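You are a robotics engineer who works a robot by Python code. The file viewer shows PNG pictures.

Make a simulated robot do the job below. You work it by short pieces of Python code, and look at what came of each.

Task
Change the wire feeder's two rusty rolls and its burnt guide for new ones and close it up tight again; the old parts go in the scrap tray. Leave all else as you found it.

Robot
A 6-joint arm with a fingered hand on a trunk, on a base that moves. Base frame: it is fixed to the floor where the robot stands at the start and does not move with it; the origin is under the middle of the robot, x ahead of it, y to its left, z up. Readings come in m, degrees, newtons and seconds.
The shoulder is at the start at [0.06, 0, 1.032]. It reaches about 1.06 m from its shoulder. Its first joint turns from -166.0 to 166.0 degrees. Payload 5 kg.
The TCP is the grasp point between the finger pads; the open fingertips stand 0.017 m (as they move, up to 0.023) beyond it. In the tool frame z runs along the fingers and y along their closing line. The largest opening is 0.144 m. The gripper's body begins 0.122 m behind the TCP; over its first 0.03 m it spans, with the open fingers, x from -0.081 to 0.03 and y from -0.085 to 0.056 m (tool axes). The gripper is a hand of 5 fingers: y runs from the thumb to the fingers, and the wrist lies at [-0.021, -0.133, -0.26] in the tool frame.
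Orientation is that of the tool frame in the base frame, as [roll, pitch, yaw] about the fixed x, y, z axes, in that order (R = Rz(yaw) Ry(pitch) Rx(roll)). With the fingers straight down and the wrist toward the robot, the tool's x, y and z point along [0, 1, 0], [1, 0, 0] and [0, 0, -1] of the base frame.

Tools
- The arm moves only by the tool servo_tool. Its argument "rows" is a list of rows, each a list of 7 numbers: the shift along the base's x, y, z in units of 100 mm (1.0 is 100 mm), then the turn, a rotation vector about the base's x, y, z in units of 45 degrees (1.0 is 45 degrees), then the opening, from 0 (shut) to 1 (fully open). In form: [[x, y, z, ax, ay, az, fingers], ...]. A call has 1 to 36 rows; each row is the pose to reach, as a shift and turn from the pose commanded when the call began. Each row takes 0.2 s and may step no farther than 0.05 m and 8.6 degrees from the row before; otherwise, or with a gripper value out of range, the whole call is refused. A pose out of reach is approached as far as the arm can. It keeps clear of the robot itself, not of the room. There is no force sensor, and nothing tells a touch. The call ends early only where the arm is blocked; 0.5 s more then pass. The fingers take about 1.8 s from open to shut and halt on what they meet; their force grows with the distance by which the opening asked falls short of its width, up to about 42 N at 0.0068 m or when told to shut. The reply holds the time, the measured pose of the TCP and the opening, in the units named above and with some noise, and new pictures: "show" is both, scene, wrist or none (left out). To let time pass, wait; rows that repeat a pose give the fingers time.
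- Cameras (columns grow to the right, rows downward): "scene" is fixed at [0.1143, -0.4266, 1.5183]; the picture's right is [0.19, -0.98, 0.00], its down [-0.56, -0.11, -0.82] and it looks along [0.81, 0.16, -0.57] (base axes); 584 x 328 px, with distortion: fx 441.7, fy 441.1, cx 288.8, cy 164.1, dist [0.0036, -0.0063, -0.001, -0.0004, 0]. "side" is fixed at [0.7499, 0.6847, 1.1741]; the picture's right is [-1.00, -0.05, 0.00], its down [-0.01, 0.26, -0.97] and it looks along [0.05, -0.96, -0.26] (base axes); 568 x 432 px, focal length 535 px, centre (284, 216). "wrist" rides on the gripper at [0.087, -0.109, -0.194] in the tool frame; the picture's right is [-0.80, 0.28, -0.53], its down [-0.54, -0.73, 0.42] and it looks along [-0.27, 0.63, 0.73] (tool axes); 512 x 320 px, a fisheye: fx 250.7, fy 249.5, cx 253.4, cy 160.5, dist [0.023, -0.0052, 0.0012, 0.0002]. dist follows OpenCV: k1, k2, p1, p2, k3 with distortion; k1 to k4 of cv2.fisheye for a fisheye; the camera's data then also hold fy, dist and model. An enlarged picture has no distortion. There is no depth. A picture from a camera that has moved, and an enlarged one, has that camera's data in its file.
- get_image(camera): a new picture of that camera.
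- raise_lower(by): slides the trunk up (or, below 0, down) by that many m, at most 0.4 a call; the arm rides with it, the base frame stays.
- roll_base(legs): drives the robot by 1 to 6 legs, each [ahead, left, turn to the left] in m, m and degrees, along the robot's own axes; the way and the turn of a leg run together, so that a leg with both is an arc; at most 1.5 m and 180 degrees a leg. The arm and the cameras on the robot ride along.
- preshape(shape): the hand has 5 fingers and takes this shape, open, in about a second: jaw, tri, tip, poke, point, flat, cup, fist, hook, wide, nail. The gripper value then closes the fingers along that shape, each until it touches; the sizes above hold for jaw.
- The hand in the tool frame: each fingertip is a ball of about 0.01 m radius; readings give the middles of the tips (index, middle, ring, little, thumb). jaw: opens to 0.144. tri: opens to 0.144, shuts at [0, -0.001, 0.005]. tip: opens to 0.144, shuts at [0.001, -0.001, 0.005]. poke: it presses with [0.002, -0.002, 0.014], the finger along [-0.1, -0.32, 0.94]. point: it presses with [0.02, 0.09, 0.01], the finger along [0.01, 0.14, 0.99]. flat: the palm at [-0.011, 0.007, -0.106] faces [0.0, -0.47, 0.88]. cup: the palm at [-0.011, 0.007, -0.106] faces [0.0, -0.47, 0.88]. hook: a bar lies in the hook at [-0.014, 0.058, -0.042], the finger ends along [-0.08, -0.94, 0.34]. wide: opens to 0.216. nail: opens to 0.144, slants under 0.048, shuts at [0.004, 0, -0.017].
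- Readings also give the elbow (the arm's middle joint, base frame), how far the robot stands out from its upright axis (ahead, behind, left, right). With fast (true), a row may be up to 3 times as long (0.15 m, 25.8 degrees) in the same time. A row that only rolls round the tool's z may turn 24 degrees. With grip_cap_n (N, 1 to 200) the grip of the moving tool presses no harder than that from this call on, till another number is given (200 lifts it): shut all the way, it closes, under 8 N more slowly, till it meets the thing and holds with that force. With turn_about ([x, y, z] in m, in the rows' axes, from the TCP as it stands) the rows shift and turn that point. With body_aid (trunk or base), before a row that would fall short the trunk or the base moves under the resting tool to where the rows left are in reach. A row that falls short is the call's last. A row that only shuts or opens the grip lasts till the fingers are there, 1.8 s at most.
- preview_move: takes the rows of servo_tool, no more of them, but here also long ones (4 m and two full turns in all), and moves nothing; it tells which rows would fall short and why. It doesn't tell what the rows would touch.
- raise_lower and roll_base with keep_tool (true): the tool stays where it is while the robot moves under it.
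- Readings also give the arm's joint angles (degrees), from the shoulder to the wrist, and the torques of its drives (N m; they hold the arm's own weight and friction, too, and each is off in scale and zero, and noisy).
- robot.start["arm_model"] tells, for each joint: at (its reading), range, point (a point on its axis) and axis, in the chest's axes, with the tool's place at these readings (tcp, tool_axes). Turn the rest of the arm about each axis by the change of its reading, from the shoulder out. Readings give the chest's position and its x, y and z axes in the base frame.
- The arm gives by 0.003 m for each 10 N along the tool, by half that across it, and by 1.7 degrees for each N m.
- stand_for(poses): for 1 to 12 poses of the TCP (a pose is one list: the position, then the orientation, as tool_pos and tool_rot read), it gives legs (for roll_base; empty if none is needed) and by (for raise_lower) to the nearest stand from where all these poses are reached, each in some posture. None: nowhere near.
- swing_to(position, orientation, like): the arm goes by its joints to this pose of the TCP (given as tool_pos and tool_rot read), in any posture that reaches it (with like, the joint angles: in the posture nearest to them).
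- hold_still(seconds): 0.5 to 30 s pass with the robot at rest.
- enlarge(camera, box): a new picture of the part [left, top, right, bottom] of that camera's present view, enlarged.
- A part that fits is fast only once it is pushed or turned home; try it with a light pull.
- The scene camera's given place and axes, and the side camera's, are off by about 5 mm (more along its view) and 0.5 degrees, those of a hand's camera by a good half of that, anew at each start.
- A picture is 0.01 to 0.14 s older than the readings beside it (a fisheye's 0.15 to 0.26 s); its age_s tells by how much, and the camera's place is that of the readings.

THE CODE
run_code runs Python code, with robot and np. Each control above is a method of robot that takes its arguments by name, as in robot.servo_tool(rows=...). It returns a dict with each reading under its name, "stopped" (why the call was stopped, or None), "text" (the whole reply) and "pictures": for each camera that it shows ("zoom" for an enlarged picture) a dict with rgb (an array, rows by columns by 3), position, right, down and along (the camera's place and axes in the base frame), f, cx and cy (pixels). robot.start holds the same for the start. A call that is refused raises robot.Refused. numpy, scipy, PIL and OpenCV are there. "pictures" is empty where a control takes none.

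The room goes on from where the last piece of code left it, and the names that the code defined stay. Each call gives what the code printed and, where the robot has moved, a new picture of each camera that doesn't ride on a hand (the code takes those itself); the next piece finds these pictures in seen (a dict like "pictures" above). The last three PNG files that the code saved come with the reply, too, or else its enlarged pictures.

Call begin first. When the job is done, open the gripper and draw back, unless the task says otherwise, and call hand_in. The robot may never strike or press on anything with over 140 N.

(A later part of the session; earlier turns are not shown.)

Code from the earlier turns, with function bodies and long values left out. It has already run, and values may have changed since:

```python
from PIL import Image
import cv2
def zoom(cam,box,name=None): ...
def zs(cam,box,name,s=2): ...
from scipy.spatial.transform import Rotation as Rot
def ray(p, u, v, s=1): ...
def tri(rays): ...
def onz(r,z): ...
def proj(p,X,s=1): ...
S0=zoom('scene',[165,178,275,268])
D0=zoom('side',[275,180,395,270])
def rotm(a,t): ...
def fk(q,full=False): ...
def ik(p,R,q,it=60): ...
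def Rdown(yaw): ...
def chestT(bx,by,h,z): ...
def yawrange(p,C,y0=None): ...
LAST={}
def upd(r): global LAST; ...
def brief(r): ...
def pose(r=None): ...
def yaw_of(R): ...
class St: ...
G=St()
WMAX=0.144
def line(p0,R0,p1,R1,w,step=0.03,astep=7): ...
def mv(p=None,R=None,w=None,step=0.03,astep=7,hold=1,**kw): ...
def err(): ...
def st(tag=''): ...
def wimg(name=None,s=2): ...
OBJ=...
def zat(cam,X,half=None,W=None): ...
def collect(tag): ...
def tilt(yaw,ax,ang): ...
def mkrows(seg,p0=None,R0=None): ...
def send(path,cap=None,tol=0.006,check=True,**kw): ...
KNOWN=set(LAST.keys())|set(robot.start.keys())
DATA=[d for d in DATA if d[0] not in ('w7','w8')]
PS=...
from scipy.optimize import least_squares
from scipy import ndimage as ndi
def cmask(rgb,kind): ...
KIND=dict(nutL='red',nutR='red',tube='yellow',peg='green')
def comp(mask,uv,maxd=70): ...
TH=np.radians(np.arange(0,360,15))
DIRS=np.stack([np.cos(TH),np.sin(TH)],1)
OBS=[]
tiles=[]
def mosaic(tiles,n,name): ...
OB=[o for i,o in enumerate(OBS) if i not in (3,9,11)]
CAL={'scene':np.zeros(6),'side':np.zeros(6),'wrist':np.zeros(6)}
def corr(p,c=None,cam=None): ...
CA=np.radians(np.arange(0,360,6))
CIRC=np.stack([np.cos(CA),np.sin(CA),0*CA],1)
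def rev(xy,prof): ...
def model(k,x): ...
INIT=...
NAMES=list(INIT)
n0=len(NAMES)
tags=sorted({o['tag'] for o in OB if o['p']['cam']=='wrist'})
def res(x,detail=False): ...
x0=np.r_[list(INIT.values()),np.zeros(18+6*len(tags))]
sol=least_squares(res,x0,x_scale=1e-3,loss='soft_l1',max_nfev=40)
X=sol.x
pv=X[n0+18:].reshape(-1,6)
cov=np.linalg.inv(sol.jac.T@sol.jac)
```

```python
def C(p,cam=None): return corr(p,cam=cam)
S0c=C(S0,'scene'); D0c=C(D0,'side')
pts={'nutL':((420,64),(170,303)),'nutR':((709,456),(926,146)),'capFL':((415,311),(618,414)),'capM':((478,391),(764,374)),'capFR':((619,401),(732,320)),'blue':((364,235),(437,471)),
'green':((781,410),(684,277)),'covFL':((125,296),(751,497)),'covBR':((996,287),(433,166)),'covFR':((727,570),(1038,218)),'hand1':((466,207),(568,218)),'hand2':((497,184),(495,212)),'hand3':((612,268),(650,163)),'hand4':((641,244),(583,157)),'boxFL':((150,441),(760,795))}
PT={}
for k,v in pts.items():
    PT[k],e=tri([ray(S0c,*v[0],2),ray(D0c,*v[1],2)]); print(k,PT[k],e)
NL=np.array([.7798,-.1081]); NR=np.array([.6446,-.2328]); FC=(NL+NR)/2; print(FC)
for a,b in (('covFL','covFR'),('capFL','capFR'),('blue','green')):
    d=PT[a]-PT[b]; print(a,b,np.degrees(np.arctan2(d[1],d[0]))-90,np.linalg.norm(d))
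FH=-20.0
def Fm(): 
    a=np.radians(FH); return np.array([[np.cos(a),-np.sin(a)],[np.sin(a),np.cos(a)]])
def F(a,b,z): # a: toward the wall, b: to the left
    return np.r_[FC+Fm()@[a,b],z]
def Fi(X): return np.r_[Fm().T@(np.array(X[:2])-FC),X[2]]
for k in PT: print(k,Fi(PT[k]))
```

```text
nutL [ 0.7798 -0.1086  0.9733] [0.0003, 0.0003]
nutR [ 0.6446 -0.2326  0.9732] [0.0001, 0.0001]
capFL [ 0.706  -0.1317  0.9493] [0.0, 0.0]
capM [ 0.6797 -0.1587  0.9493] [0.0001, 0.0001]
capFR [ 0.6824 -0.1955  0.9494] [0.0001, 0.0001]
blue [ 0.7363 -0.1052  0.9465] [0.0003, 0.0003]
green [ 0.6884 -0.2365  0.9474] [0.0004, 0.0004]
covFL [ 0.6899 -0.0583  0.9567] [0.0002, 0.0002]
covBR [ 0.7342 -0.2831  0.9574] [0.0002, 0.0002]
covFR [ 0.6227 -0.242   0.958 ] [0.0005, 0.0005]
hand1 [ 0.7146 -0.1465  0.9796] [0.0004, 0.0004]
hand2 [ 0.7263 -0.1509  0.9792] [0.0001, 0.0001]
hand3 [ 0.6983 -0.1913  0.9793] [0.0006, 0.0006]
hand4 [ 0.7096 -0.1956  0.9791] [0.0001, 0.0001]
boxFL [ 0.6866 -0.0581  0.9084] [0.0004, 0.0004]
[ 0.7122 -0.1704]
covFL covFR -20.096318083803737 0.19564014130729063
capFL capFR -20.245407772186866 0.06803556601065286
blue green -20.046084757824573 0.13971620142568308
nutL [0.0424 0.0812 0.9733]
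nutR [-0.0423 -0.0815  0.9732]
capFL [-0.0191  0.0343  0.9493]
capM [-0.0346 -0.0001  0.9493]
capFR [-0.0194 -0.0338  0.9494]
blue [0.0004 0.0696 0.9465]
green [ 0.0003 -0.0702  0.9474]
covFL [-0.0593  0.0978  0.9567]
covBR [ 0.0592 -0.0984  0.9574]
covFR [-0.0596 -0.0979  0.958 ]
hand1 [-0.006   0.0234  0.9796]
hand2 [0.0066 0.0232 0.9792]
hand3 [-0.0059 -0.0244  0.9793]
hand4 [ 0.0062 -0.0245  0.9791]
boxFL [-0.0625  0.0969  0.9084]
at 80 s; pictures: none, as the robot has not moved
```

```python
FH=-20.1
def zon(p,u,v,xy,s=2,r=0):
    o,d=ray(p,u,v,s); h=d[:2]/np.linalg.norm(d[:2]); t=((np.array(xy[:2])-o[:2])@h-r)/np.linalg.norm(d[:2]); return round(o[2]+t*d[2],4)
cFL=F(-.019,.034,0)
print('cap bot',zon(D0c,618,522,cFL,r=.011),'roll top',zon(D0c,618,541,cFL,r=.018),'roll bot',zon(D0c,618,608,cFL,r=.018),'gear bot',zon(D0c,618,668,cFL,r=.0205))
print('post top',zon(D0c,170,433,NL,r=.008),'post bot',zon(D0c,170,687,NL,r=.008),'collar bot',zon(D0c,170,409,NL,r=.007),'knurl bot',zon(D0c,170,389,NL,r=.014))
for uv in ((353,696),(470,709),(515,668)): print('socket base',Fi(onz(ray(D0c,*uv,2),.9085)))
print('socket top',zon(D0c,470,664,onz(ray(D0c,470,709,2),.9085)))
def goto(p,R=None,w=None,tolm=0.3,n=4,**kw):
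    R=G.R if R is None else R; p=np.array(p,float)
    mv(p,R,w,**kw)
    return fine(p,R,tolm,n)
def fine(p,R,tolm=0.3,n=4):
    for i in range(n):
        pm,Rm=pose(); e=p-pm; er=Rot.from_matrix(R@Rm.T).as_rotvec()
        if np.abs(e).max()<tolm/1000 and np.degrees(np.abs(er).max())<0.35: break
        if np.linalg.norm(G.p+e-p)>0.005: print('fine: offset too large'); break
        Rn=Rot.from_rotvec(er*0.7).as_matrix()@G.R if np.degrees(np.abs(er).max())>0.2 else G.R
        send([(G.p+e*0.9,Rn,G.w)]*2,check=False)
    return (pose()[0]-p)*1000
upd(robot.preshape(shape='tri')); G.w=0.042
print(goto([*NL,1.03],Rdown(-20),0.042)); st()
print(goto([*NL,0.995],Rdown(-20),0.042)); st(); print(LAST['fingertips']); print(LAST['text'])
for N in (NL,NR):
  for sgn,ys in ((-1,range(-30,-231,-10)),(1,range(-10,121,10))):
    path=[(np.r_[N,.995],Rdown(-20),.04)]+[(np.r_[N,.975],Rdown(y),.04) for y in ys]
    rows=mkrows(path)
    for i,y in enumerate(ys): rows[i+1][3:6]=[0,0,(y+20)/45]
    print(sgn,robot.preview_move(rows=rows)['text'].split('\n')[0])
def look(X,cams=('side','scene','wrist'),name='a.png',half=None,s=1,draw=None):
    ims=[];out={}
    for c in cams:
        p=zat(c,X,half=(half or {}).get(c))
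        if p is None: continue
        out[c]=C(p); im=p['rgb'].copy()
        if s!=1: im=cv2.resize(im,None,fx=s,fy=s,interpolation=cv2.INTER_CUBIC)
        if draw is not None:
            for D in draw:
                uv=proj(out[c],D,s)
                for u,v in uv: cv2.circle(im,(int(round(u*16)),int(round(v*16))),12,(0,255,255),-1,cv2.LINE_AA,4)
        ims.append(im)
    if name.endswith('.png'):
        H=max(i.shape[0] for i in ims); Image.fromarray(np.hstack([np.pad(i,((0,H-i.shape[0]),(0,0),(0,0))) for i in ims])).save(name)
    else:
        for i,im in enumerate(ims): Image.fromarray(im).save(f'{name}{i}.png')
    return out
def tips():
    p,R=pose(); return np.array(LAST['fingertips'])@R.T+p
V=look([*NL,.985],draw=[tips()[[0,1,4]]],name='v',s=2)
```

```text
cap bot 0.9337 roll top 0.9325 roll bot 0.921 gear bot 0.9114
post top 0.9541 post bot 0.9109 collar bot 0.9578 knurl bot 0.9631
socket base [0.0124 0.0754 0.9085]
socket base [-0.0075  0.0743  0.9085]
socket base [-0.0076  0.0514  0.9085]
socket top 0.9162
[-1.3 -1.6  0.1]
 t 85.9 pos [ 0.7785 -0.1097  1.0301] yaw -20.0 w 0.0432 err [-1.  -0.6 -0.3] [ 0.01 -0.26 -0.14] q [17.8, -8.7, 0.0, 117.9, -12.5, 39.2, -6.4]
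[-0.3 -1.1  0.7]
 t 88.9 pos [ 0.7795 -0.1092  0.9957] yaw -20.0 w 0.0432 err [-0.8 -1.  -0.4] [ 0.06 -0.13 -0.  ] q [17.6, -7.0, 0.0, 121.2, -11.6, 33.3, -3.9]
[[0.0126, 0.031, 0.0046], [-0.0122, 0.0305, 0.0055], [-0.0346, -0.01, -0.0781], [-0.0522, -0.0107, -0.087], [0.0003, -0.032, 0.0037]]
clock: 88.9
tool_pos: [0.7795, -0.1092, 0.9957]
tool_rot: [179.9, -0.1, 70.0]
grip_width: 0.0432
shape: tri
fingertips: [[0.0126, 0.031, 0.0046], [-0.0122, 0.0305, 0.0055], [-0.0346, -0.01, -0.0781], [-0.0522, -0.0107, -0.087], [0.0003, -0.032, 0.0037]]
joint angles: [17.6, -7.0, 0.0, 121.2, -11.6, 33.3, -3.9]
joint torques: [-1.02, -15.63, 1.49, -17.2, 0.23, -2.05, -0.17]
elbow: [0.2751, 0.036, 1.39]
joints allow a turn about the tool's z of: [0.0, 0.0]
trunk travel left (down, up): [-0.441, 0.149]
robot x, y, heading: [0.2222, 0.0318, -0.0]
stands out: [0.641, 0.319, 0.319, 0.319]
chest position: [0.2181, 0.036, 1.032]
chest axes: [[1.0, -0.0014, -0.0005], [0.0014, 1.0, -0.0001], [0.0005, 0.0001, 1.0]]
-1 every row is in reach
1 would fall short: row 14, 15 (row 14: joint 6 at its end (1 is at the shoulder); short by 0.002 m and 6.0 degrees; another posture of the arm reaches the last pose; with body_aid the robot looks for a place from which the rows are in reach)
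-1 every row is in reach
1 would fall short: row 12, 13, 14, 15 (row 12: joint 6 at its end (1 is at the shoulder); short by 0.002 m and 6.0 degrees; another posture of the arm reaches the last pose; with body_aid the robot looks for a place from which the rows are in reach)
at 89 s; pictures: scene, side, v0.png, v1.png, v2.png
```

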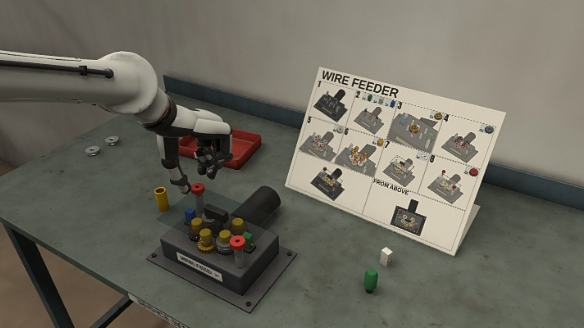

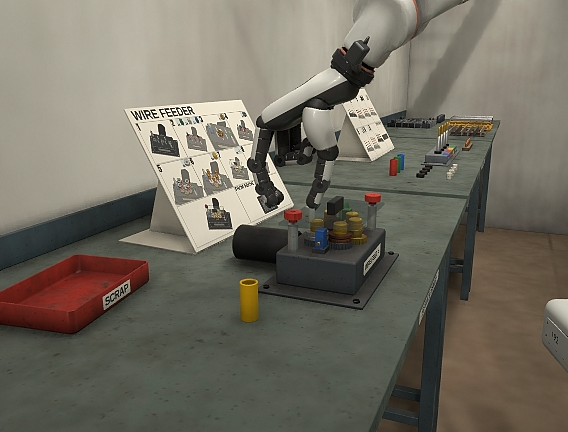

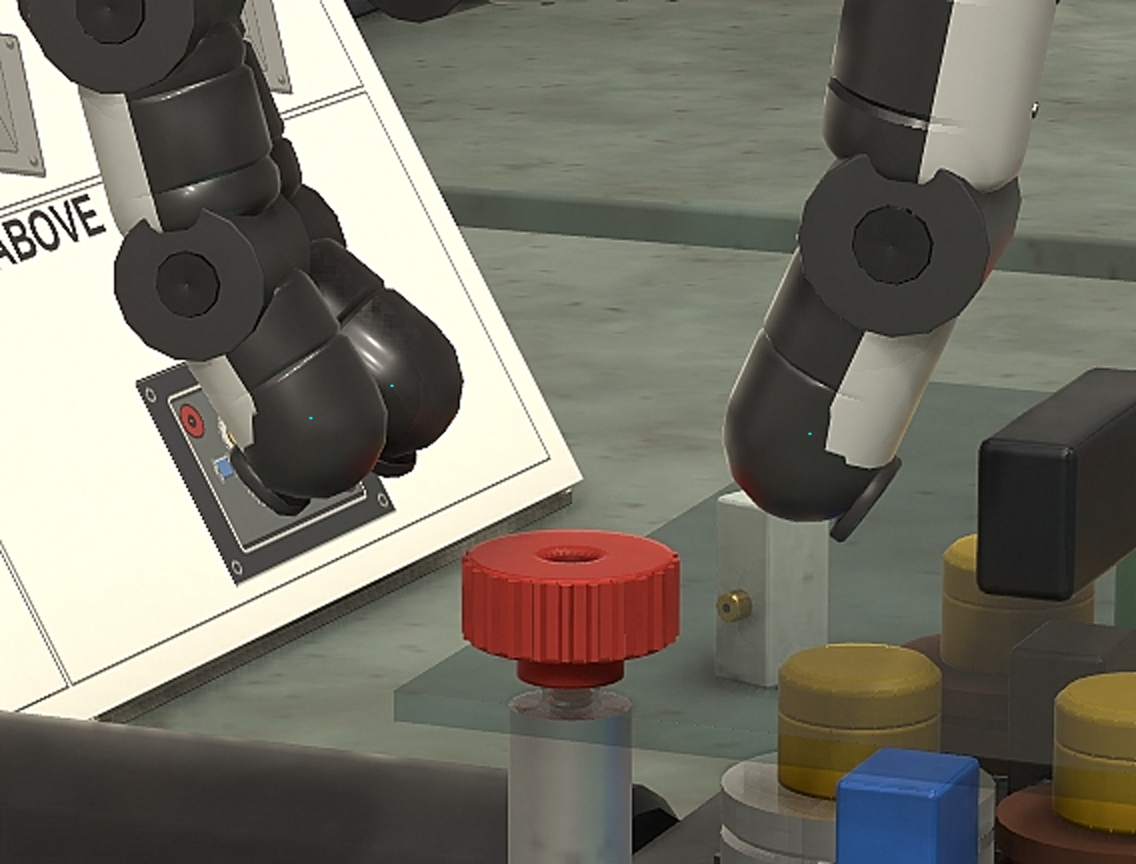

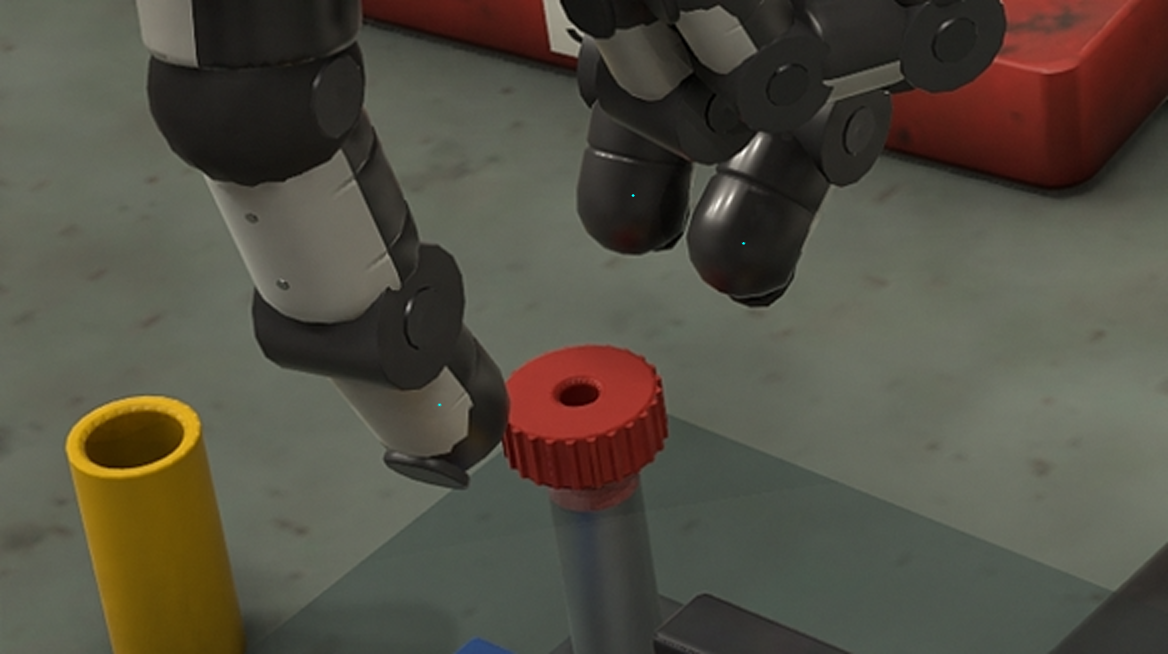

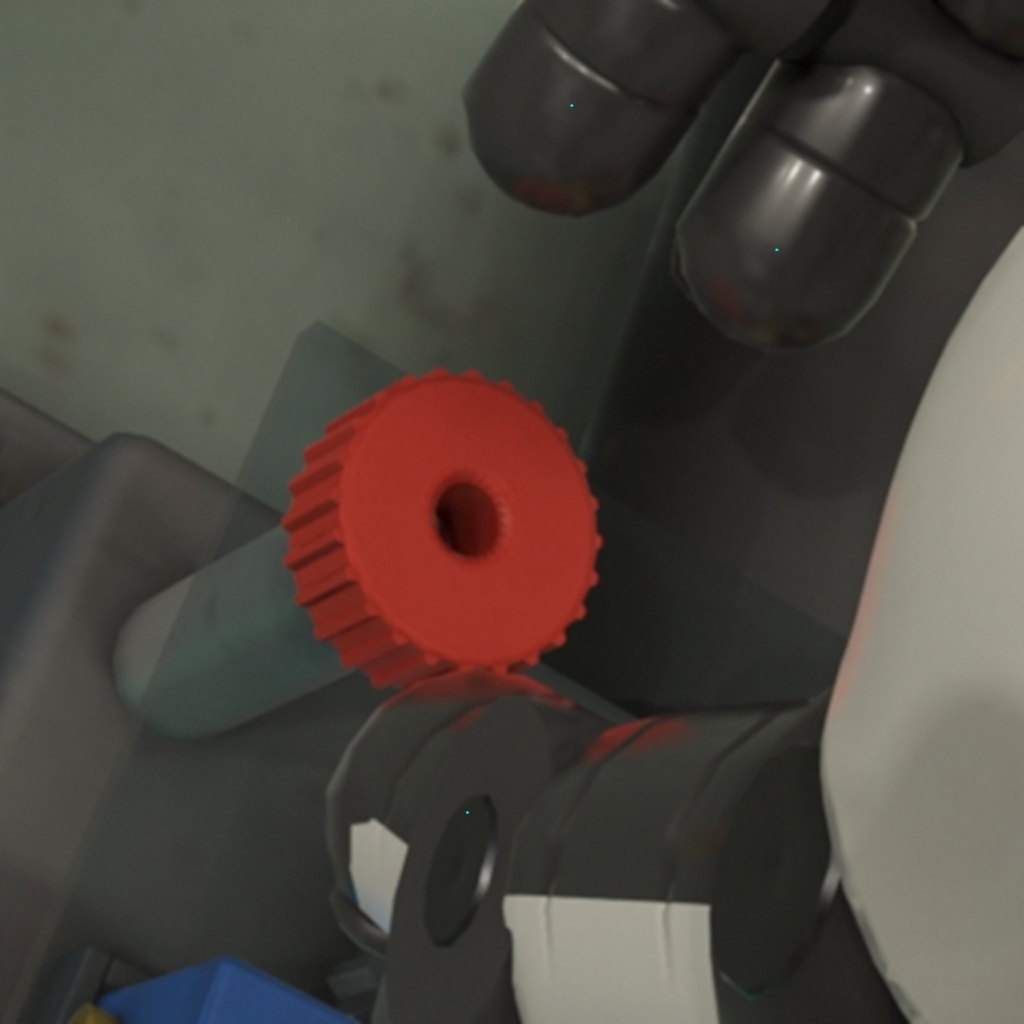

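```python
mv([*NL,1.005],Rdown(-20)); 
b=G.p.copy()
def show(t): print(t,'cmd',((G.p-b)*1000).round(1),'meas',((pose()[0]-b)*1000).round(1),err()[1].round(2),LAST['clock'])
show('start')
for i in range(3):
    send([(G.p,G.R,G.w)]*2,check=False); show('hold')
for ax in (1,0,2):
    for d in (.5,1,1.5,2,1.5,1,.5,0,-.5,-1,0):
        p=b.copy(); p[ax]+=d/1000
        send([(p,G.R,G.w)]*3,check=False); show(ax)
```

```text
start cmd [0. 0. 0.] meas [0.2 0.4 0.3] [-0.07 -0.19 -0.  ] 89.5
hold cmd [0. 0. 0.] meas [ 0.4  0.4 -0.2] [ 0.06 -0.13 -0.  ] 90.0
hold cmd [0. 0. 0.] meas [ 0.4  0.3 -0.2] [ 0.06 -0.13 -0.  ] 90.5
hold cmd [0. 0. 0.] meas [ 0.4  0.3 -0.2] [ 0.06 -0.13 -0.  ] 91.0
1 cmd [0.  0.5 0. ] meas [ 0.4  0.3 -0.2] [ 0.06 -0.13 -0.  ] 91.7
1 cmd [0. 1. 0.] meas [-1.4  0.8 -1.8] [ 0.06 -0.13 -0.  ] 92.4
1 cmd [0.  1.5 0. ] meas [-1.4  0.9 -1.8] [ 0.06 -0.13 -0.  ] 93.1
1 cmd [0. 2. 0.] meas [ 0.6  0.7 -0.3] [-0.03 -0.09 -0.  ] 93.8
1 cmd [0.  1.5 0. ] meas [ 0.6  0.7 -0.3] [ 0.06 -0.13 -0.  ] 94.5
1 cmd [0. 1. 0.] meas [ 0.6  0.7 -0.3] [ 0.06 -0.13 -0.  ] 95.2
1 cmd [0.  0.5 0. ] meas [-1.1  0.6 -0.5] [ 0.06 -0.13 -0.  ] 95.9
1 cmd [0. 0. 0.] meas [-0.9 -0.3 -1.1] [ 0.06 -0.13 -0.  ] 96.6
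1 cmd [ 0.  -0.5  0. ] meas [-0.9 -0.3 -1. ] [ 0.06 -0.13 -0.  ] 97.3
1 cmd [ 0. -1.  0.] meas [-0.5 -0.9 -1.8] [ 0.06 -0.13 -0.  ] 98.0
1 cmd [0. 0. 0.] meas [-1.5  0.4 -0.3] [-0.03 -0.09 -0.  ] 98.7
0 cmd [0.5 0.  0. ] meas [-1.5  0.4 -0.4] [ 0.06 -0.13 -0.  ] 99.4
0 cmd [1. 0. 0.] meas [ 0.  -0.7 -1.4] [-0.03 -0.09 -0.  ] 100.1
0 cmd [1.5 0.  0. ] meas [ 0.6  0.  -0.1] [-0.03 -0.09 -0.  ] 100.8
0 cmd [2. 0. 0.] meas [ 1.4 -0.1 -0.9] [-0.03 -0.09 -0.  ] 101.5
0 cmd [1.5 0.  0. ] meas [ 0.9 -0.2 -0.4] [ 0.06 -0.13 -0.  ] 102.2
0 cmd [1. 0. 0.] meas [ 1.  -0.1 -0.4] [ 0.06 -0.13 -0.  ] 102.9
0 cmd [0.5 0.  0. ] meas [ 0.6  0.1 -0.8] [ 0.06 -0.13 -0.  ] 103.6
0 cmd [0. 0. 0.] meas [ 0.7  0.  -0.7] [ 0.06 -0.13 -0.  ] 104.3
0 cmd [-0.5  0.   0. ] meas [-1.1  0.3 -0.6] [ 0.06 -0.13 -0.  ] 105.0
0 cmd [-1.  0.  0.] meas [-1.6  0.2 -0.1] [ 0.06 -0.13 -0.  ] 105.7
0 cmd [0. 0. 0.] meas [-1.   0.4 -0.8] [-0.03 -0.09 -0.  ] 106.4
2 cmd [0.  0.  0.5] meas [-1.1 -1.6 -0.4] [ 0.06 -0.13 -0.  ] 107.1
2 cmd [0. 0. 1.] meas [0.  0.5 0.3] [-0.03 -0.09 -0.  ] 107.8
2 cmd [0.  0.  1.5] meas [0.6 0.5 1.7] [-0.03 -0.09 -0.  ] 108.6
2 cmd [0. 0. 2.] meas [0.6 0.6 1.7] [ 0.06 -0.13 -0.  ] 109.3
2 cmd [0.  0.  1.5] meas [0.6 0.5 1.7] [ 0.06 -0.13 -0.  ] 110.0
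2 cmd [0. 0. 1.] meas [0.2 0.5 1.2] [ 0.06 -0.13 -0.  ] 110.7
2 cmd [0.  0.  0.5] meas [-0.4  0.8 -0.6] [-0.03 -0.09 -0.  ] 111.4
2 cmd [0. 0. 0.] meas [-1.2 -0.2 -1.7] [ 0.06 -0.13 -0.  ] 112.1
2 cmd [ 0.   0.  -0.5] meas [-1.2 -0.2 -1.7] [ 0.06 -0.13 -0.  ] 112.8
2 cmd [ 0.  0. -1.] meas [-0.1 -0.5 -1.8] [-0.03 -0.09 -0.  ] 113.5
2 cmd [0. 0. 0.] meas [-0.1 -0.5 -1.8] [ 0.06 -0.13 -0.  ] 114.2
at 114 s; pictures: scene, side
```

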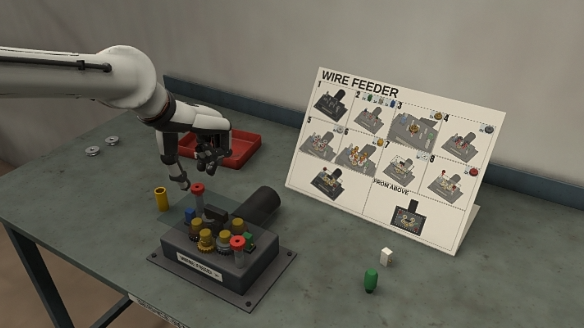

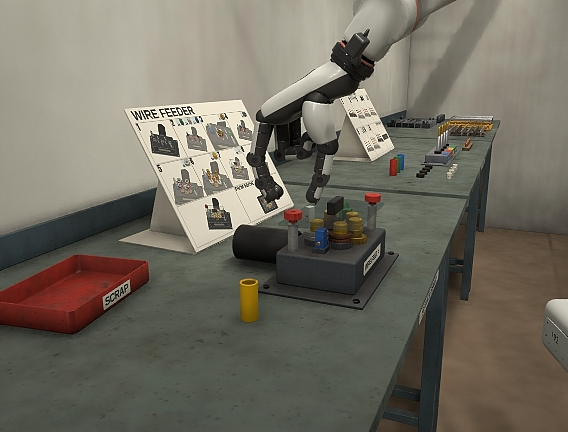

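```python
def gray(p): return cv2.cvtColor(p['rgb'],cv2.COLOR_RGB2GRAY).astype(np.float32)
def tmatch(g0,g1,uv,h=30,s=25):
    u,v=int(uv[0]),int(uv[1]); T=g0[v-h:v+h,u-h:u+h]; I=g1[v-h-s:v+h+s,u-h-s:u+h+s]
    M=cv2.matchTemplate(I,T,cv2.TM_CCOEFF_NORMED); y,x=np.unravel_index(M.argmax(),M.shape)
    def sub(a,b,c): return 0.5*(a-c)/(a-2*b+c)
    try: return np.array([x+sub(M[y,x-1],M[y,x],M[y,x+1])-s,y+sub(M[y-1,x],M[y,x],M[y+1,x])-s])
    except: return np.array([np.nan]*2)
Xt=tips()[4]+[0,0,.012]; Xt=Xt+(Xt-pose()[0])*np.array([.3,.3,0])
ref={c:zat(c,Xt) for c in('side','scene')}
def real():
    rs=[]
    for c in ref:
        p=zat(c,Xt); q=C(p); uv=proj(q,Xt)[0]; d=tmatch(gray(ref[c]),gray(p),uv); rs.append(ray(q,*(uv+d)))
    return ((tri(rs)[0]-Xt)*1000).round(2)
for ax in (1,0,2):
    for d in (.5,1,1.5,2,1,0,-1,0):
        p=b.copy(); p[ax]+=d/1000
        send([(p,G.R,G.w)]*3,check=False); print('cmd',((G.p-b)*1000).round(1),'meas',((pose()[0]-b)*1000).round(1),'real',real())
Image.fromarray(ref['side']['rgb']).save('a.png')
```

```text
cmd [0.  0.5 0. ] meas [-0.1 -0.5 -1.8] real [-0.01  0.01 -0.01]
cmd [0. 1. 0.] meas [-0.6  0.4 -1.2] real [-0.72  0.87  0.6 ]
cmd [0.  1.5 0. ] meas [-0.6  0.4 -1.2] real [-0.49  0.99  0.3 ]
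cmd [0. 2. 0.] meas [0.1 2.9 0.8] real [-0.21  2.08  0.93]
cmd [0. 1. 0.] meas [ 0.   1.3 -1.8] real [-0.5   0.91  0.37]
cmd [0. 0. 0.] meas [-0.3  0.7 -0.7] real [0.24 0.05 0.71]
cmd [ 0. -1.  0.] meas [-0.5 -0.5 -1.6] real [ 0.02 -1.06  0.13]
cmd [0. 0. 0.] meas [-0.5 -0.4 -1.5] real [-0.02 -1.04  0.18]
cmd [0.5 0.  0. ] meas [-0.6  0.6 -0.4] real [0.48 0.18 0.53]
cmd [1. 0. 0.] meas [ 1.4  0.5 -1.1] real [1.01 0.24 0.06]
cmd [1.5 0.  0. ] meas [2.  0.2 0.1] real [ 1.48 -0.19  0.71]
cmd [2. 0. 0.] meas [2.  0.2 0. ] real [ 1.45 -0.17  0.64]
cmd [1. 0. 0.] meas [1.3 0.4 0.1] real [ 0.54 -0.32  0.73]
cmd [0. 0. 0.] meas [-1.4 -0.1 -0.1] real [-0.98 -0.73  1.33]
cmd [-1.  0.  0.] meas [-1.1  0.1 -1. ] real [-1.44  0.31  0.68]
cmd [0. 0. 0.] meas [-1.1  0.1 -1.1] real [-1.46  0.3   0.6 ]
cmd [0.  0.  0.5] meas [-1.2 -0.1  1.1] real [-0.95  0.4   1.1 ]
cmd [0. 0. 1.] meas [ 0.8 -0.4  1.2] real [0.03 0.08 1.76]
cmd [0.  0.  1.5] meas [0.5 0.7 1.1] real [-0.23  0.14  2.11]
cmd [0. 0. 2.] meas [0.6 0.7 1. ] real [-0.23  0.13  2.09]
cmd [0. 0. 1.] meas [0.6 0.7 1. ] real [-0.23  0.14  2.09]
cmd [0. 0. 0.] meas [ 1.2  0.6 -1.2] real [0.26 0.26 0.56]
cmd [ 0.  0. -1.] meas [ 0.8  0.5 -1.7] real [-0.2   0.14  0.11]
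cmd [0. 0. 0.] meas [-0.3  0.8 -0.5] real [-0.    0.22  1.08]
at 131 s; pictures: scene, side, a.png
```

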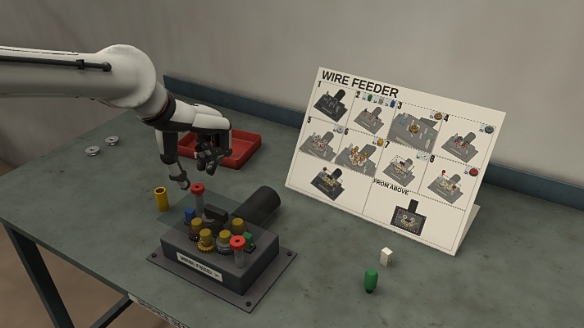

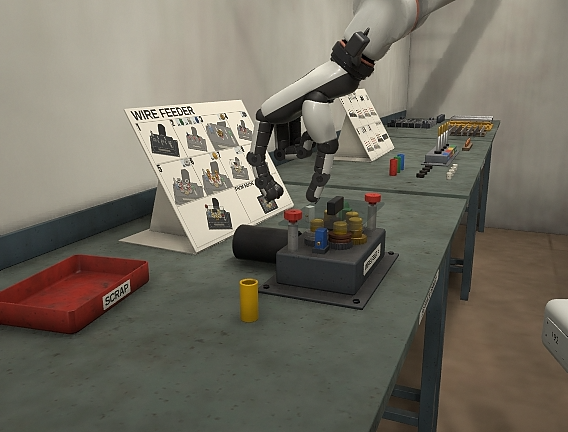

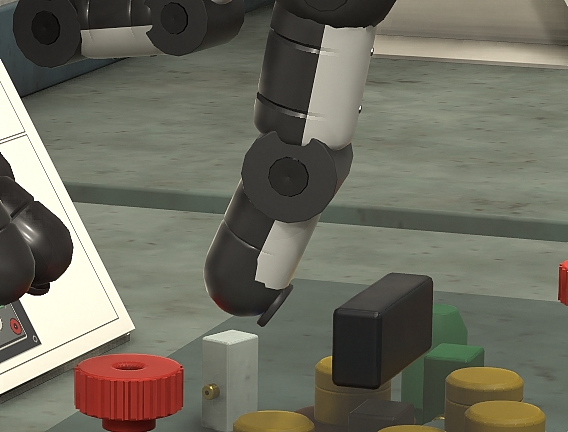

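```python
G.p=G.p+np.array([-.0001,0.0001,-.0006])
G.yaw=-20.0
def tp(X,yaw,off=(0,0,0)):
    R=Rdown(yaw); return np.array(X,float)-R@np.array(off,float),R
def go(X,yaw=None,w=None,off=(0,0,0),step=0.03,astep=7,hold=2,**kw):
    # straight move of the tool point 'off' to X with an unwrapped yaw
    y0=G.yaw; yaw=y0 if yaw is None else yaw; w=G.w if w is None else w
    X0=G.p+G.R@np.array(off,float); X=np.array(X,float)
    if np.linalg.norm(X-X0)>0.004 and astep>7: astep=7
    n=int(max(1,np.ceil(np.linalg.norm(X-X0)/step-1e-9),np.ceil(abs(yaw-y0)/astep-1e-9)))
    m=max(1,min(30,int(150/max(abs(yaw-y0)/n,1e-6))))
    items=[(*tp(X0+(X-X0)*i/n,y0+(yaw-y0)*i/n,off),w) for i in range(1,n+1)]
    for k in range(0,n,m):
        seg=items[k:k+m]; last=min(n,k+m)
        if last==n: seg=seg+[seg[-1]]*hold
        try: send(seg,**kw)
        except RuntimeError:
            ym=yaw_of(G.R); G.yaw=G.yaw+((ym-G.yaw+180)%360-180); raise
        G.yaw=y0+(yaw-y0)*last/n
def grip(w,cap=None,n=2):
    send([(G.p,G.R,w)]*n,cap=cap,check=False)
    return LAST['grip_width']
NOFF=(0,0.0016,0)
go([*NL,1.0],-20,0.042,NOFF)
go([*NL,0.9755],-20,0.042,NOFF,step=0.008); st()
V=look([*NL,.972],draw=[tips()[[0,1,4]]],name='v',s=2,cams=('side','wrist'))
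```

```text
t 133.1 pos [ 0.7785 -0.1076  0.9751] yaw -20.0 w 0.0432 err [ 0.2 -0.  -0.4] [-0.03 -0.09  0.  ] q [17.6, -6.2, 0.0, 123.2, -11.0, 30.0, -2.8]
at 133 s; pictures: scene, side, v0.png, v1.png
```

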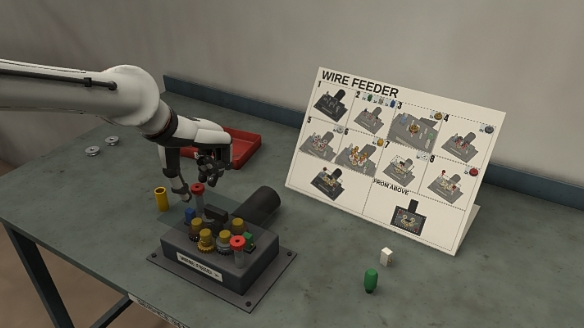

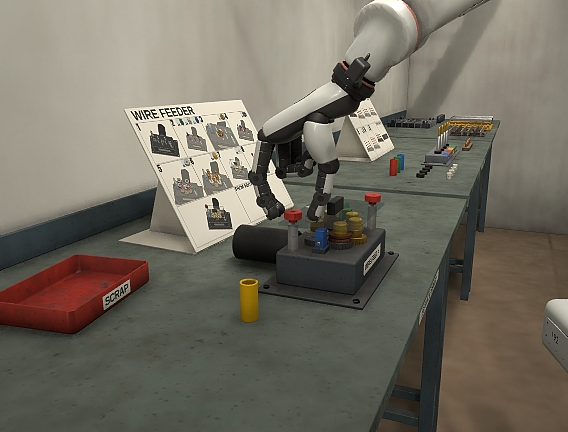

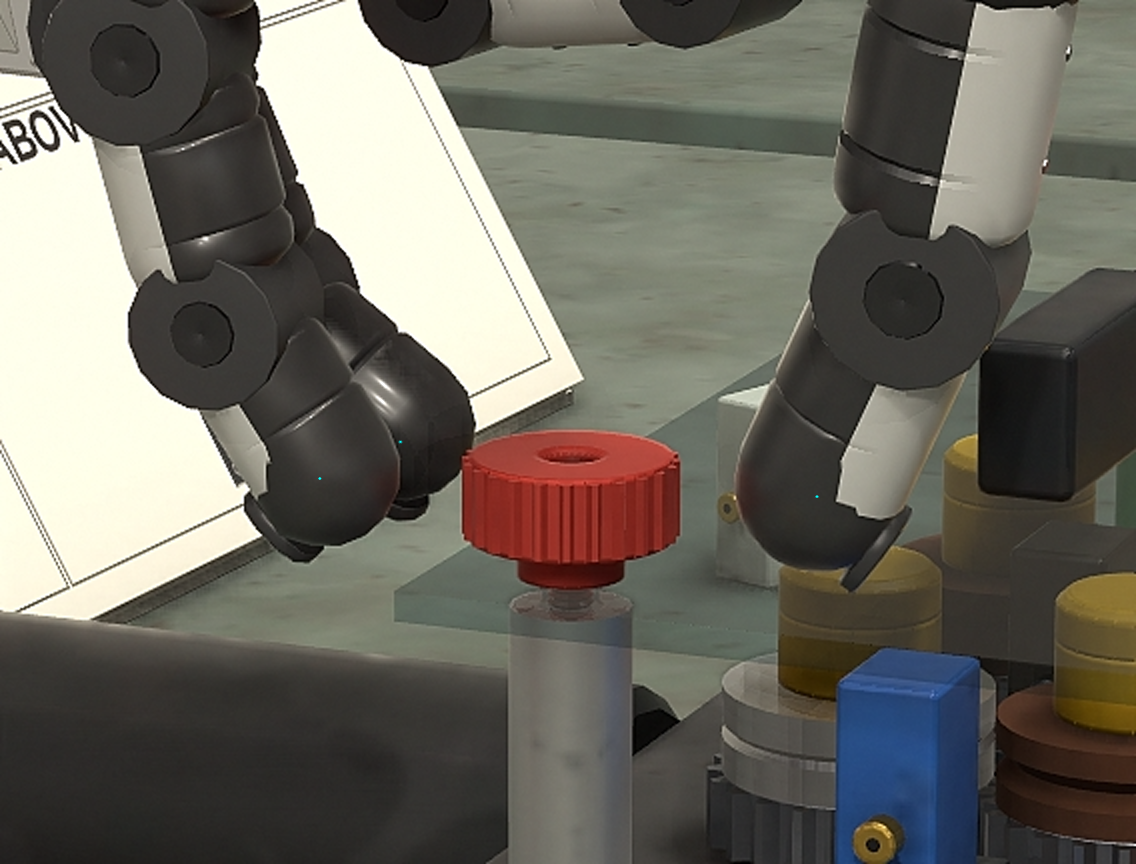

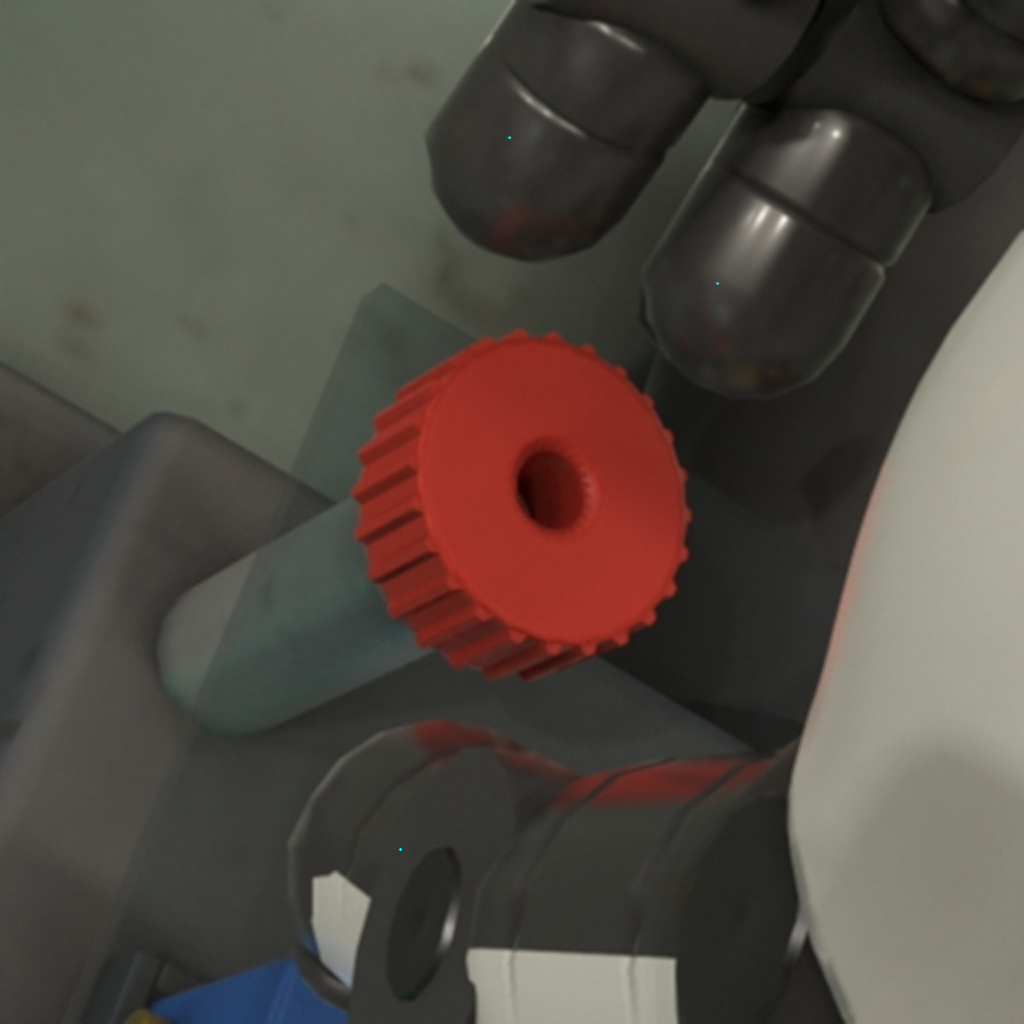

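```python
NP={'L':NL,'R':NR}
def nutz(N,ret=False,zc=0.968):
    p=C(zat('side',[*N,zc])); m=cmask(p['rgb'],'red'); u,v=proj(p,[*N,zc])[0]; u=int(u)
    f=p['rgb'].astype(float); s=(f[...,0]-f[...,1])[:,u-4:u+5].mean(1)
    ys=np.nonzero(m[:,u-4:u+5].mean(1)>.5)[0]
    if len(ys)==0: return None
    top=zon(p,u,ys.min()-.5,N,1,r=-.0132); bot=zon(p,u,ys.max()+.5,N,1,r=.0068)
    return (top,bot,p) if ret else (top,bot)
print('L',nutz(NL),'R',nutz(NR))
ZN=0.9755
go([*NL,ZN+.002],-20,0.042,NOFF)
go([*NL,ZN+.002],-160,None,NOFF,astep=8)
go([*NL,ZN],-160,None,NOFF); st()
print(grip(0,cap=30)); print(LAST['fingertips'],LAST['joint torques']); st(); print(nutz(NL))
V=look([*NL,.972],name='a.png',cams=('side','wrist','scene'))
for y in (-145,-130,-100,-70):
    go([*NL,ZN],y,None,NOFF,astep=5); st(); print(LAST['joint torques'],nutz(NL))
V=look([*NL,.972],name='b.png',cams=('side','wrist','scene'))
```

```text
L (np.float64(0.9732), np.float64(0.9575)) R (np.float64(0.9736), np.float64(0.9574))
 t 138.6 pos [ 0.7821 -0.1083  0.9739] yaw -160.3 w 0.0432 err [ 0.8 -0.7 -1.6] [ 0.15  0.48 -0.3 ] q [7.1, 32.2, 0.0, 73.8, -68.5, 137.3, 100.9]
0.0169
[[0.0138, 0.0172, 0.0056], [-0.0119, 0.0199, 0.0047], [-0.0355, -0.0095, -0.0852], [-0.0511, -0.0106, -0.0953], [-0.0004, -0.0196, 0.0046]] [-0.93, -26.33, 1.86, -13.23, -0.98, 0.69, -0.21]
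 t 140.7 pos [ 0.7821 -0.1084  0.9738] yaw -160.3 w 0.0169 err [ 0.8 -0.8 -1.7] [ 0.15  0.48 -0.3 ] q [7.1, 32.2, 0.0, 73.8, -68.5, 137.3, 100.9]
(np.float64(0.9732), np.float64(0.9572))
 t 142.2 pos [ 0.7825 -0.1073  0.9742] yaw -145.1 w 0.0166 err [ 1.4 -0.1 -1.3] [ 0.25  0.17 -0.1 ] q [4.6, 27.7, 0.0, 80.5, -67.5, 126.2, 97.2]
[-1.38, -25.63, 2.64, -12.43, -1.24, 1.0, -0.24] (np.float64(0.9732), np.float64(0.9575))
 t 143.4 pos [ 0.7825 -0.1074  0.9743] yaw -130.1 w 0.0155 err [ 1.7 -0.5 -1.2] [-0.09  0.21 -0.1 ] q [2.5, 22.9, 0.0, 87.6, -66.7, 114.7, 93.8]
[-0.11, -23.85, 1.73, -12.44, -1.95, 0.92, -0.18] (np.float64(0.973), np.float64(0.9575))
 t 145.1 pos [ 0.7808 -0.1071  0.9742] yaw -100.1 w 0.0153 err [ 0.7 -0.6 -1.3] [-0.13  0.43 -0.1 ] q [0.7, 12.7, 0.0, 101.6, -64.8, 91.4, 84.9]
[1.03, -21.12, 1.29, -13.41, -2.87, 0.36, -0.15] (np.float64(0.9485), np.float64(0.9535))
 t 146.8 pos [ 0.7802 -0.1058  0.9759] yaw -69.9 w 0.0153 err [0.9 0.8 0.4] [-0.26  0.12  0.1 ] q [2.8, 2.0, 0.0, 114.6, -60.2, 65.0, 71.7]
[0.08, -17.37, 1.79, -14.21, -2.38, 0.38, -0.35] (np.float64(0.9531), np.float64(0.9578))
at 147 s; pictures: scene, side, a.png, b.png
```

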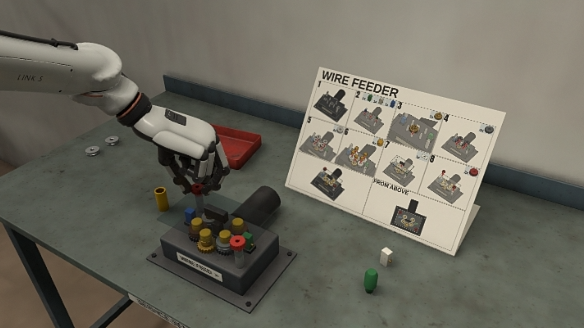

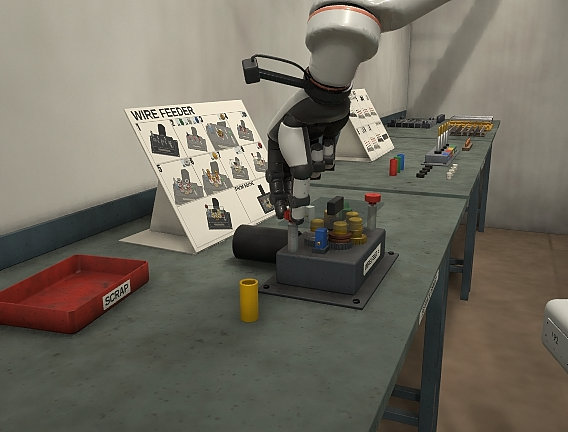

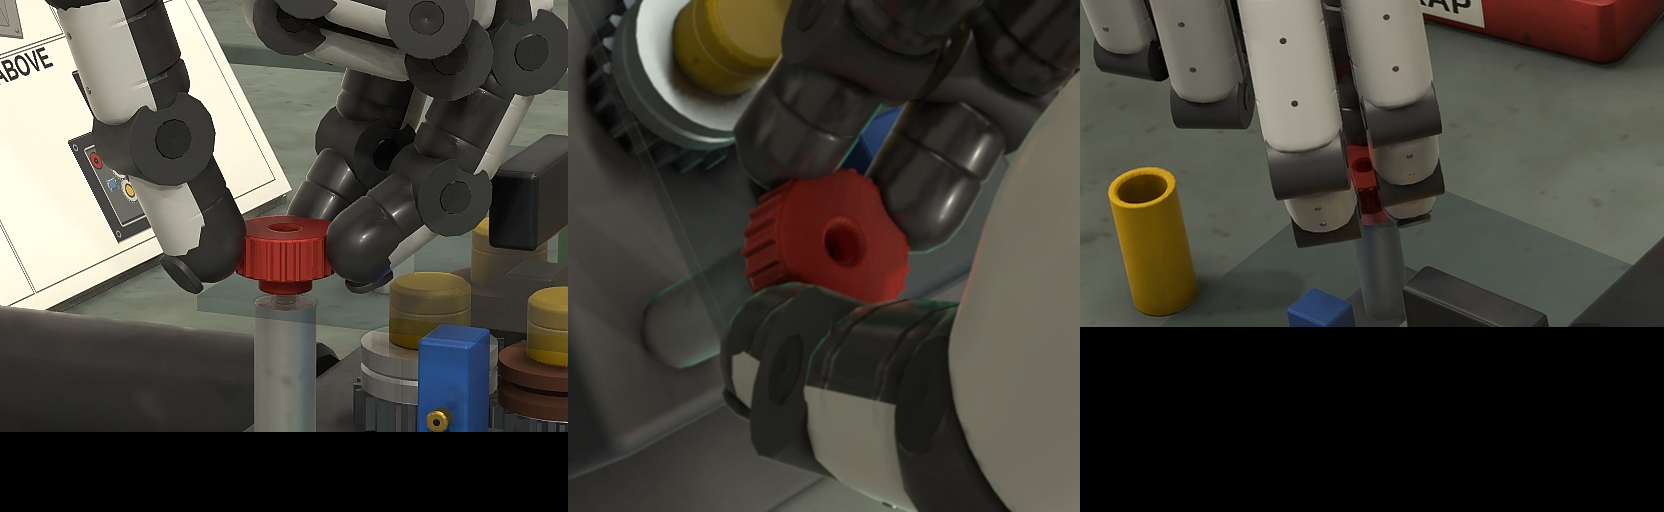

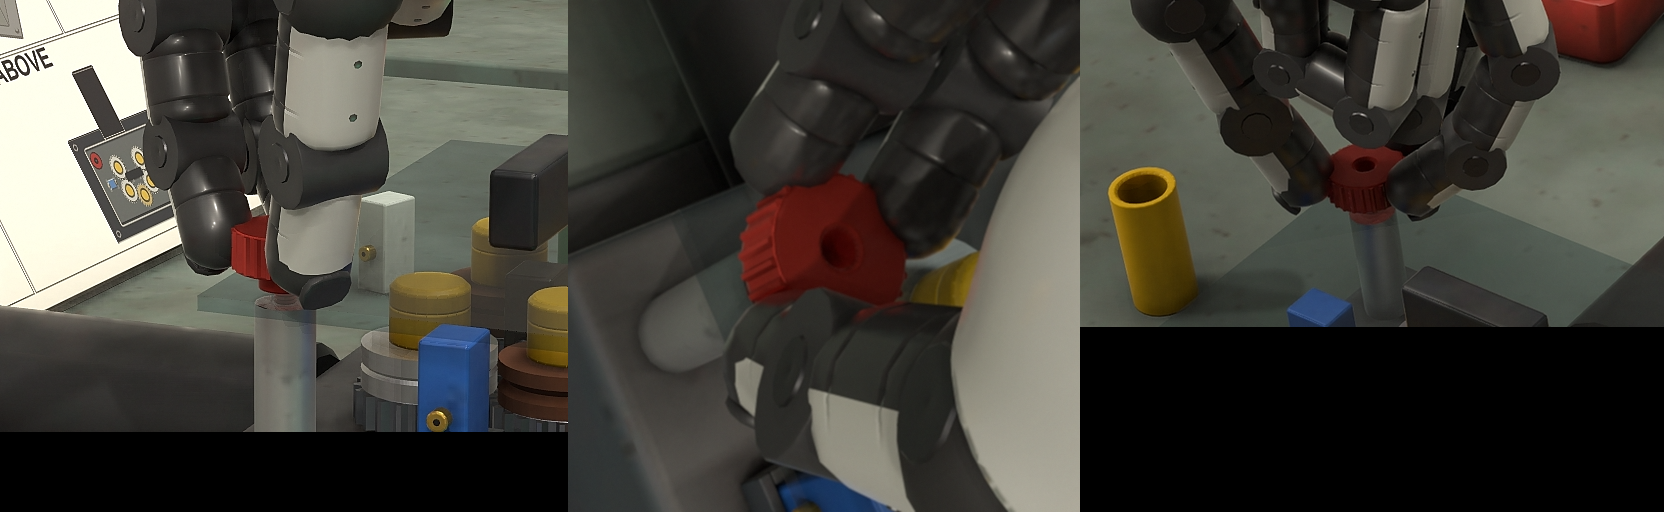

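```python
go([*NL,ZN],-30,None,NOFF,astep=6)
tiles=[]
for y in (-30,-27,-24,-21,-18):
    go([*NL,ZN],y,None,NOFF,astep=3); t,bt,p=nutz(NL,True); print(y,t,bt,LAST['grip_width'],LAST['joint torques'])
    u,v=proj(p,[*NL,.966])[0].astype(int); tiles.append(cv2.resize(p['rgb'][v-55:v+55,u-80:u+80],None,fx=2,fy=2,interpolation=cv2.INTER_CUBIC))
mosaic(tiles,1,'a.png')
```

```text
-30 0.974 0.9575 0.0155 [0.65, -15.91, 2.34, -16.78, -0.95, -1.79, -0.49]
-27 0.974 0.9575 0.0154 [1.83, -16.03, 1.16, -17.17, -1.29, -2.2, -0.43]
-24 0.974 0.9575 0.0154 [1.93, -16.36, 2.02, -17.79, -1.12, -2.54, -0.48]
-21 0.9738 0.9575 0.0154 [1.63, -16.34, 1.97, -17.83, -0.8, -2.65, -0.5]
-18 0.9738 0.9575 0.0154 [2.43, -16.0, 2.46, -17.63, -0.77, -2.71, -0.49]
at 153 s; pictures: scene, side, a.png
```

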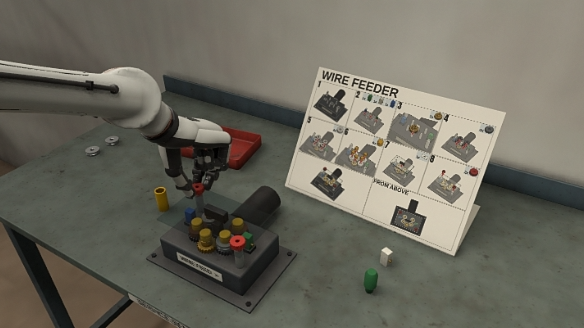

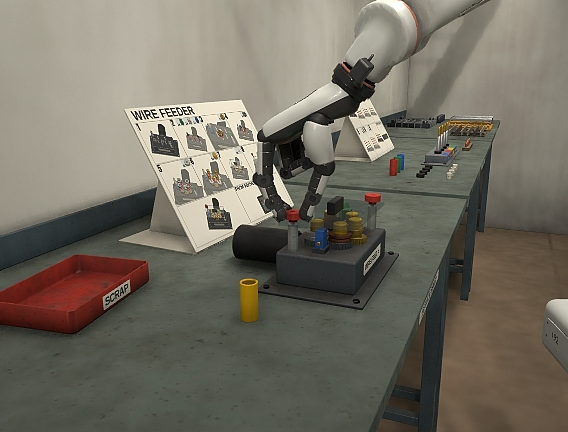

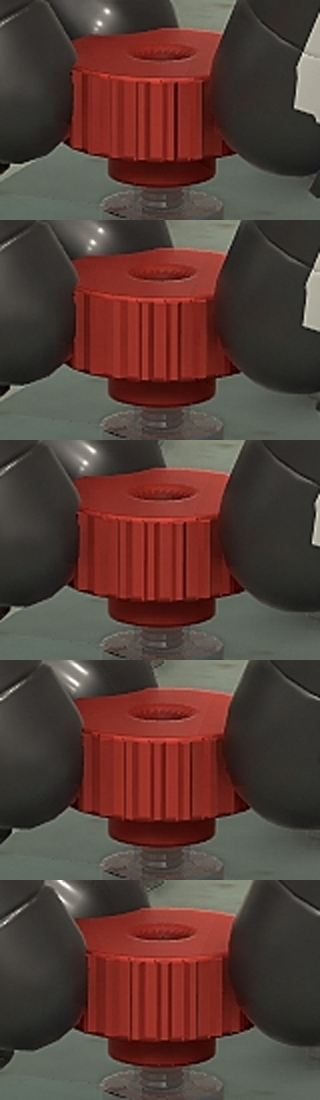

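```python
REF={}
for o in OBS:
    if o['tag']=='side' and o['k'].startswith('nut'): REF[o['k'][-1]]=o['p']
def redprof(p):
    f=cv2.GaussianBlur(p['rgb'].astype(np.float32),(0,0),.6); return np.clip((f[...,0]-f[...,1])/(f[...,0]+25),0,1)
def collarz(N,zc=.968):
    p=C(zat('side',[*N,zc])); s=redprof(p); u=int(proj(p,[*N,zc])[0,0]); col=s[:,u-5:u+6].mean(1)
    ys=np.nonzero(col>0.33)[0]
    if len(ys)<20: return None,None,p
    def cross(i,j): return i+(col[i]-.33)/(col[i]-col[j])*(j-i)
    return zon(p,u,cross(ys.min(),ys.min()-1),N,1,r=-.0132),zon(p,u,cross(ys.max(),ys.max()+1),N,1,r=.0068),p
def crop(p,X,hw=80,hh=60,s=2):
    u,v=proj(p,X)[0].astype(int); return np.array(Image.fromarray(p['rgb']).crop((u-hw,v-hh,u+hw,v+hh)).resize((2*hw*s,2*hh*s),Image.BICUBIC))
print('R ref',collarz(NR)[:2])
turned=142
tiles=[]
def rep(N,tag):
    t,bt,p=collarz(N); print(tag,'turned',turned,'top',t,'bot',bt,'w',LAST['grip_width'],'tq',LAST['joint torques']); tiles.append(crop(p,[*N,.966])); return t,bt
go([*NL,ZN+.0005],10,None,NOFF,astep=6); turned+=28; rep(NL,'end')
go([*NL,ZN+.0025],10,None,NOFF); rep(NL,'pull')
go([*NL,ZN+.0005],10,None,NOFF); grip(0.040); rep(NL,'open')
go([*NL,ZN+.003],10,None,NOFF,hold=0)
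go([*NL,ZN+.003],-190,None,NOFF,astep=12); go([*NL,ZN+.001],-190,None,NOFF); st(); print(grip(0,cap=20))
go([*NL,ZN+.0015],10,None,NOFF,astep=8); turned+=200; rep(NL,'end')
go([*NL,ZN+.0035],10,None,NOFF); rep(NL,'pull')
mosaic(tiles,3,'a.png')
```

```text
R ref (np.float64(0.9734), np.float64(0.9574))
end turned 170 top 0.9738 bot 0.9578 w 0.0156 tq [1.6, -17.34, 2.13, -17.19, 0.87, -1.74, -0.39]
pull turned 170 top 0.9738 bot 0.9579 w 0.0149 tq [0.93, -18.46, 1.73, -19.25, 1.19, -1.73, -0.38]
open turned 170 top 0.9738 bot 0.9579 w 0.0406 tq [-1.05, -17.19, 1.8, -16.19, 1.68, -0.36, -0.18]
 t 163.4 pos [ 0.7819 -0.1079  0.978 ] yaw 169.7 w 0.0407 err [0.5 0.5 1.5] [ 0.04  0.2  -0.3 ] q [12.9, 37.4, 0.0, 65.3, -65.5, 152.3, 113.4]
0.0181
end turned 370 top 0.9744 bot 0.9583 w 0.0177 tq [0.44, -17.04, 1.39, -17.82, 1.41, -1.17, -0.36]
pull turned 370 top 0.9744 bot 0.9583 w 0.0174 tq [0.26, -18.49, 1.74, -18.66, 1.38, -0.97, -0.3]
at 173 s; pictures: scene, side, a.png
```

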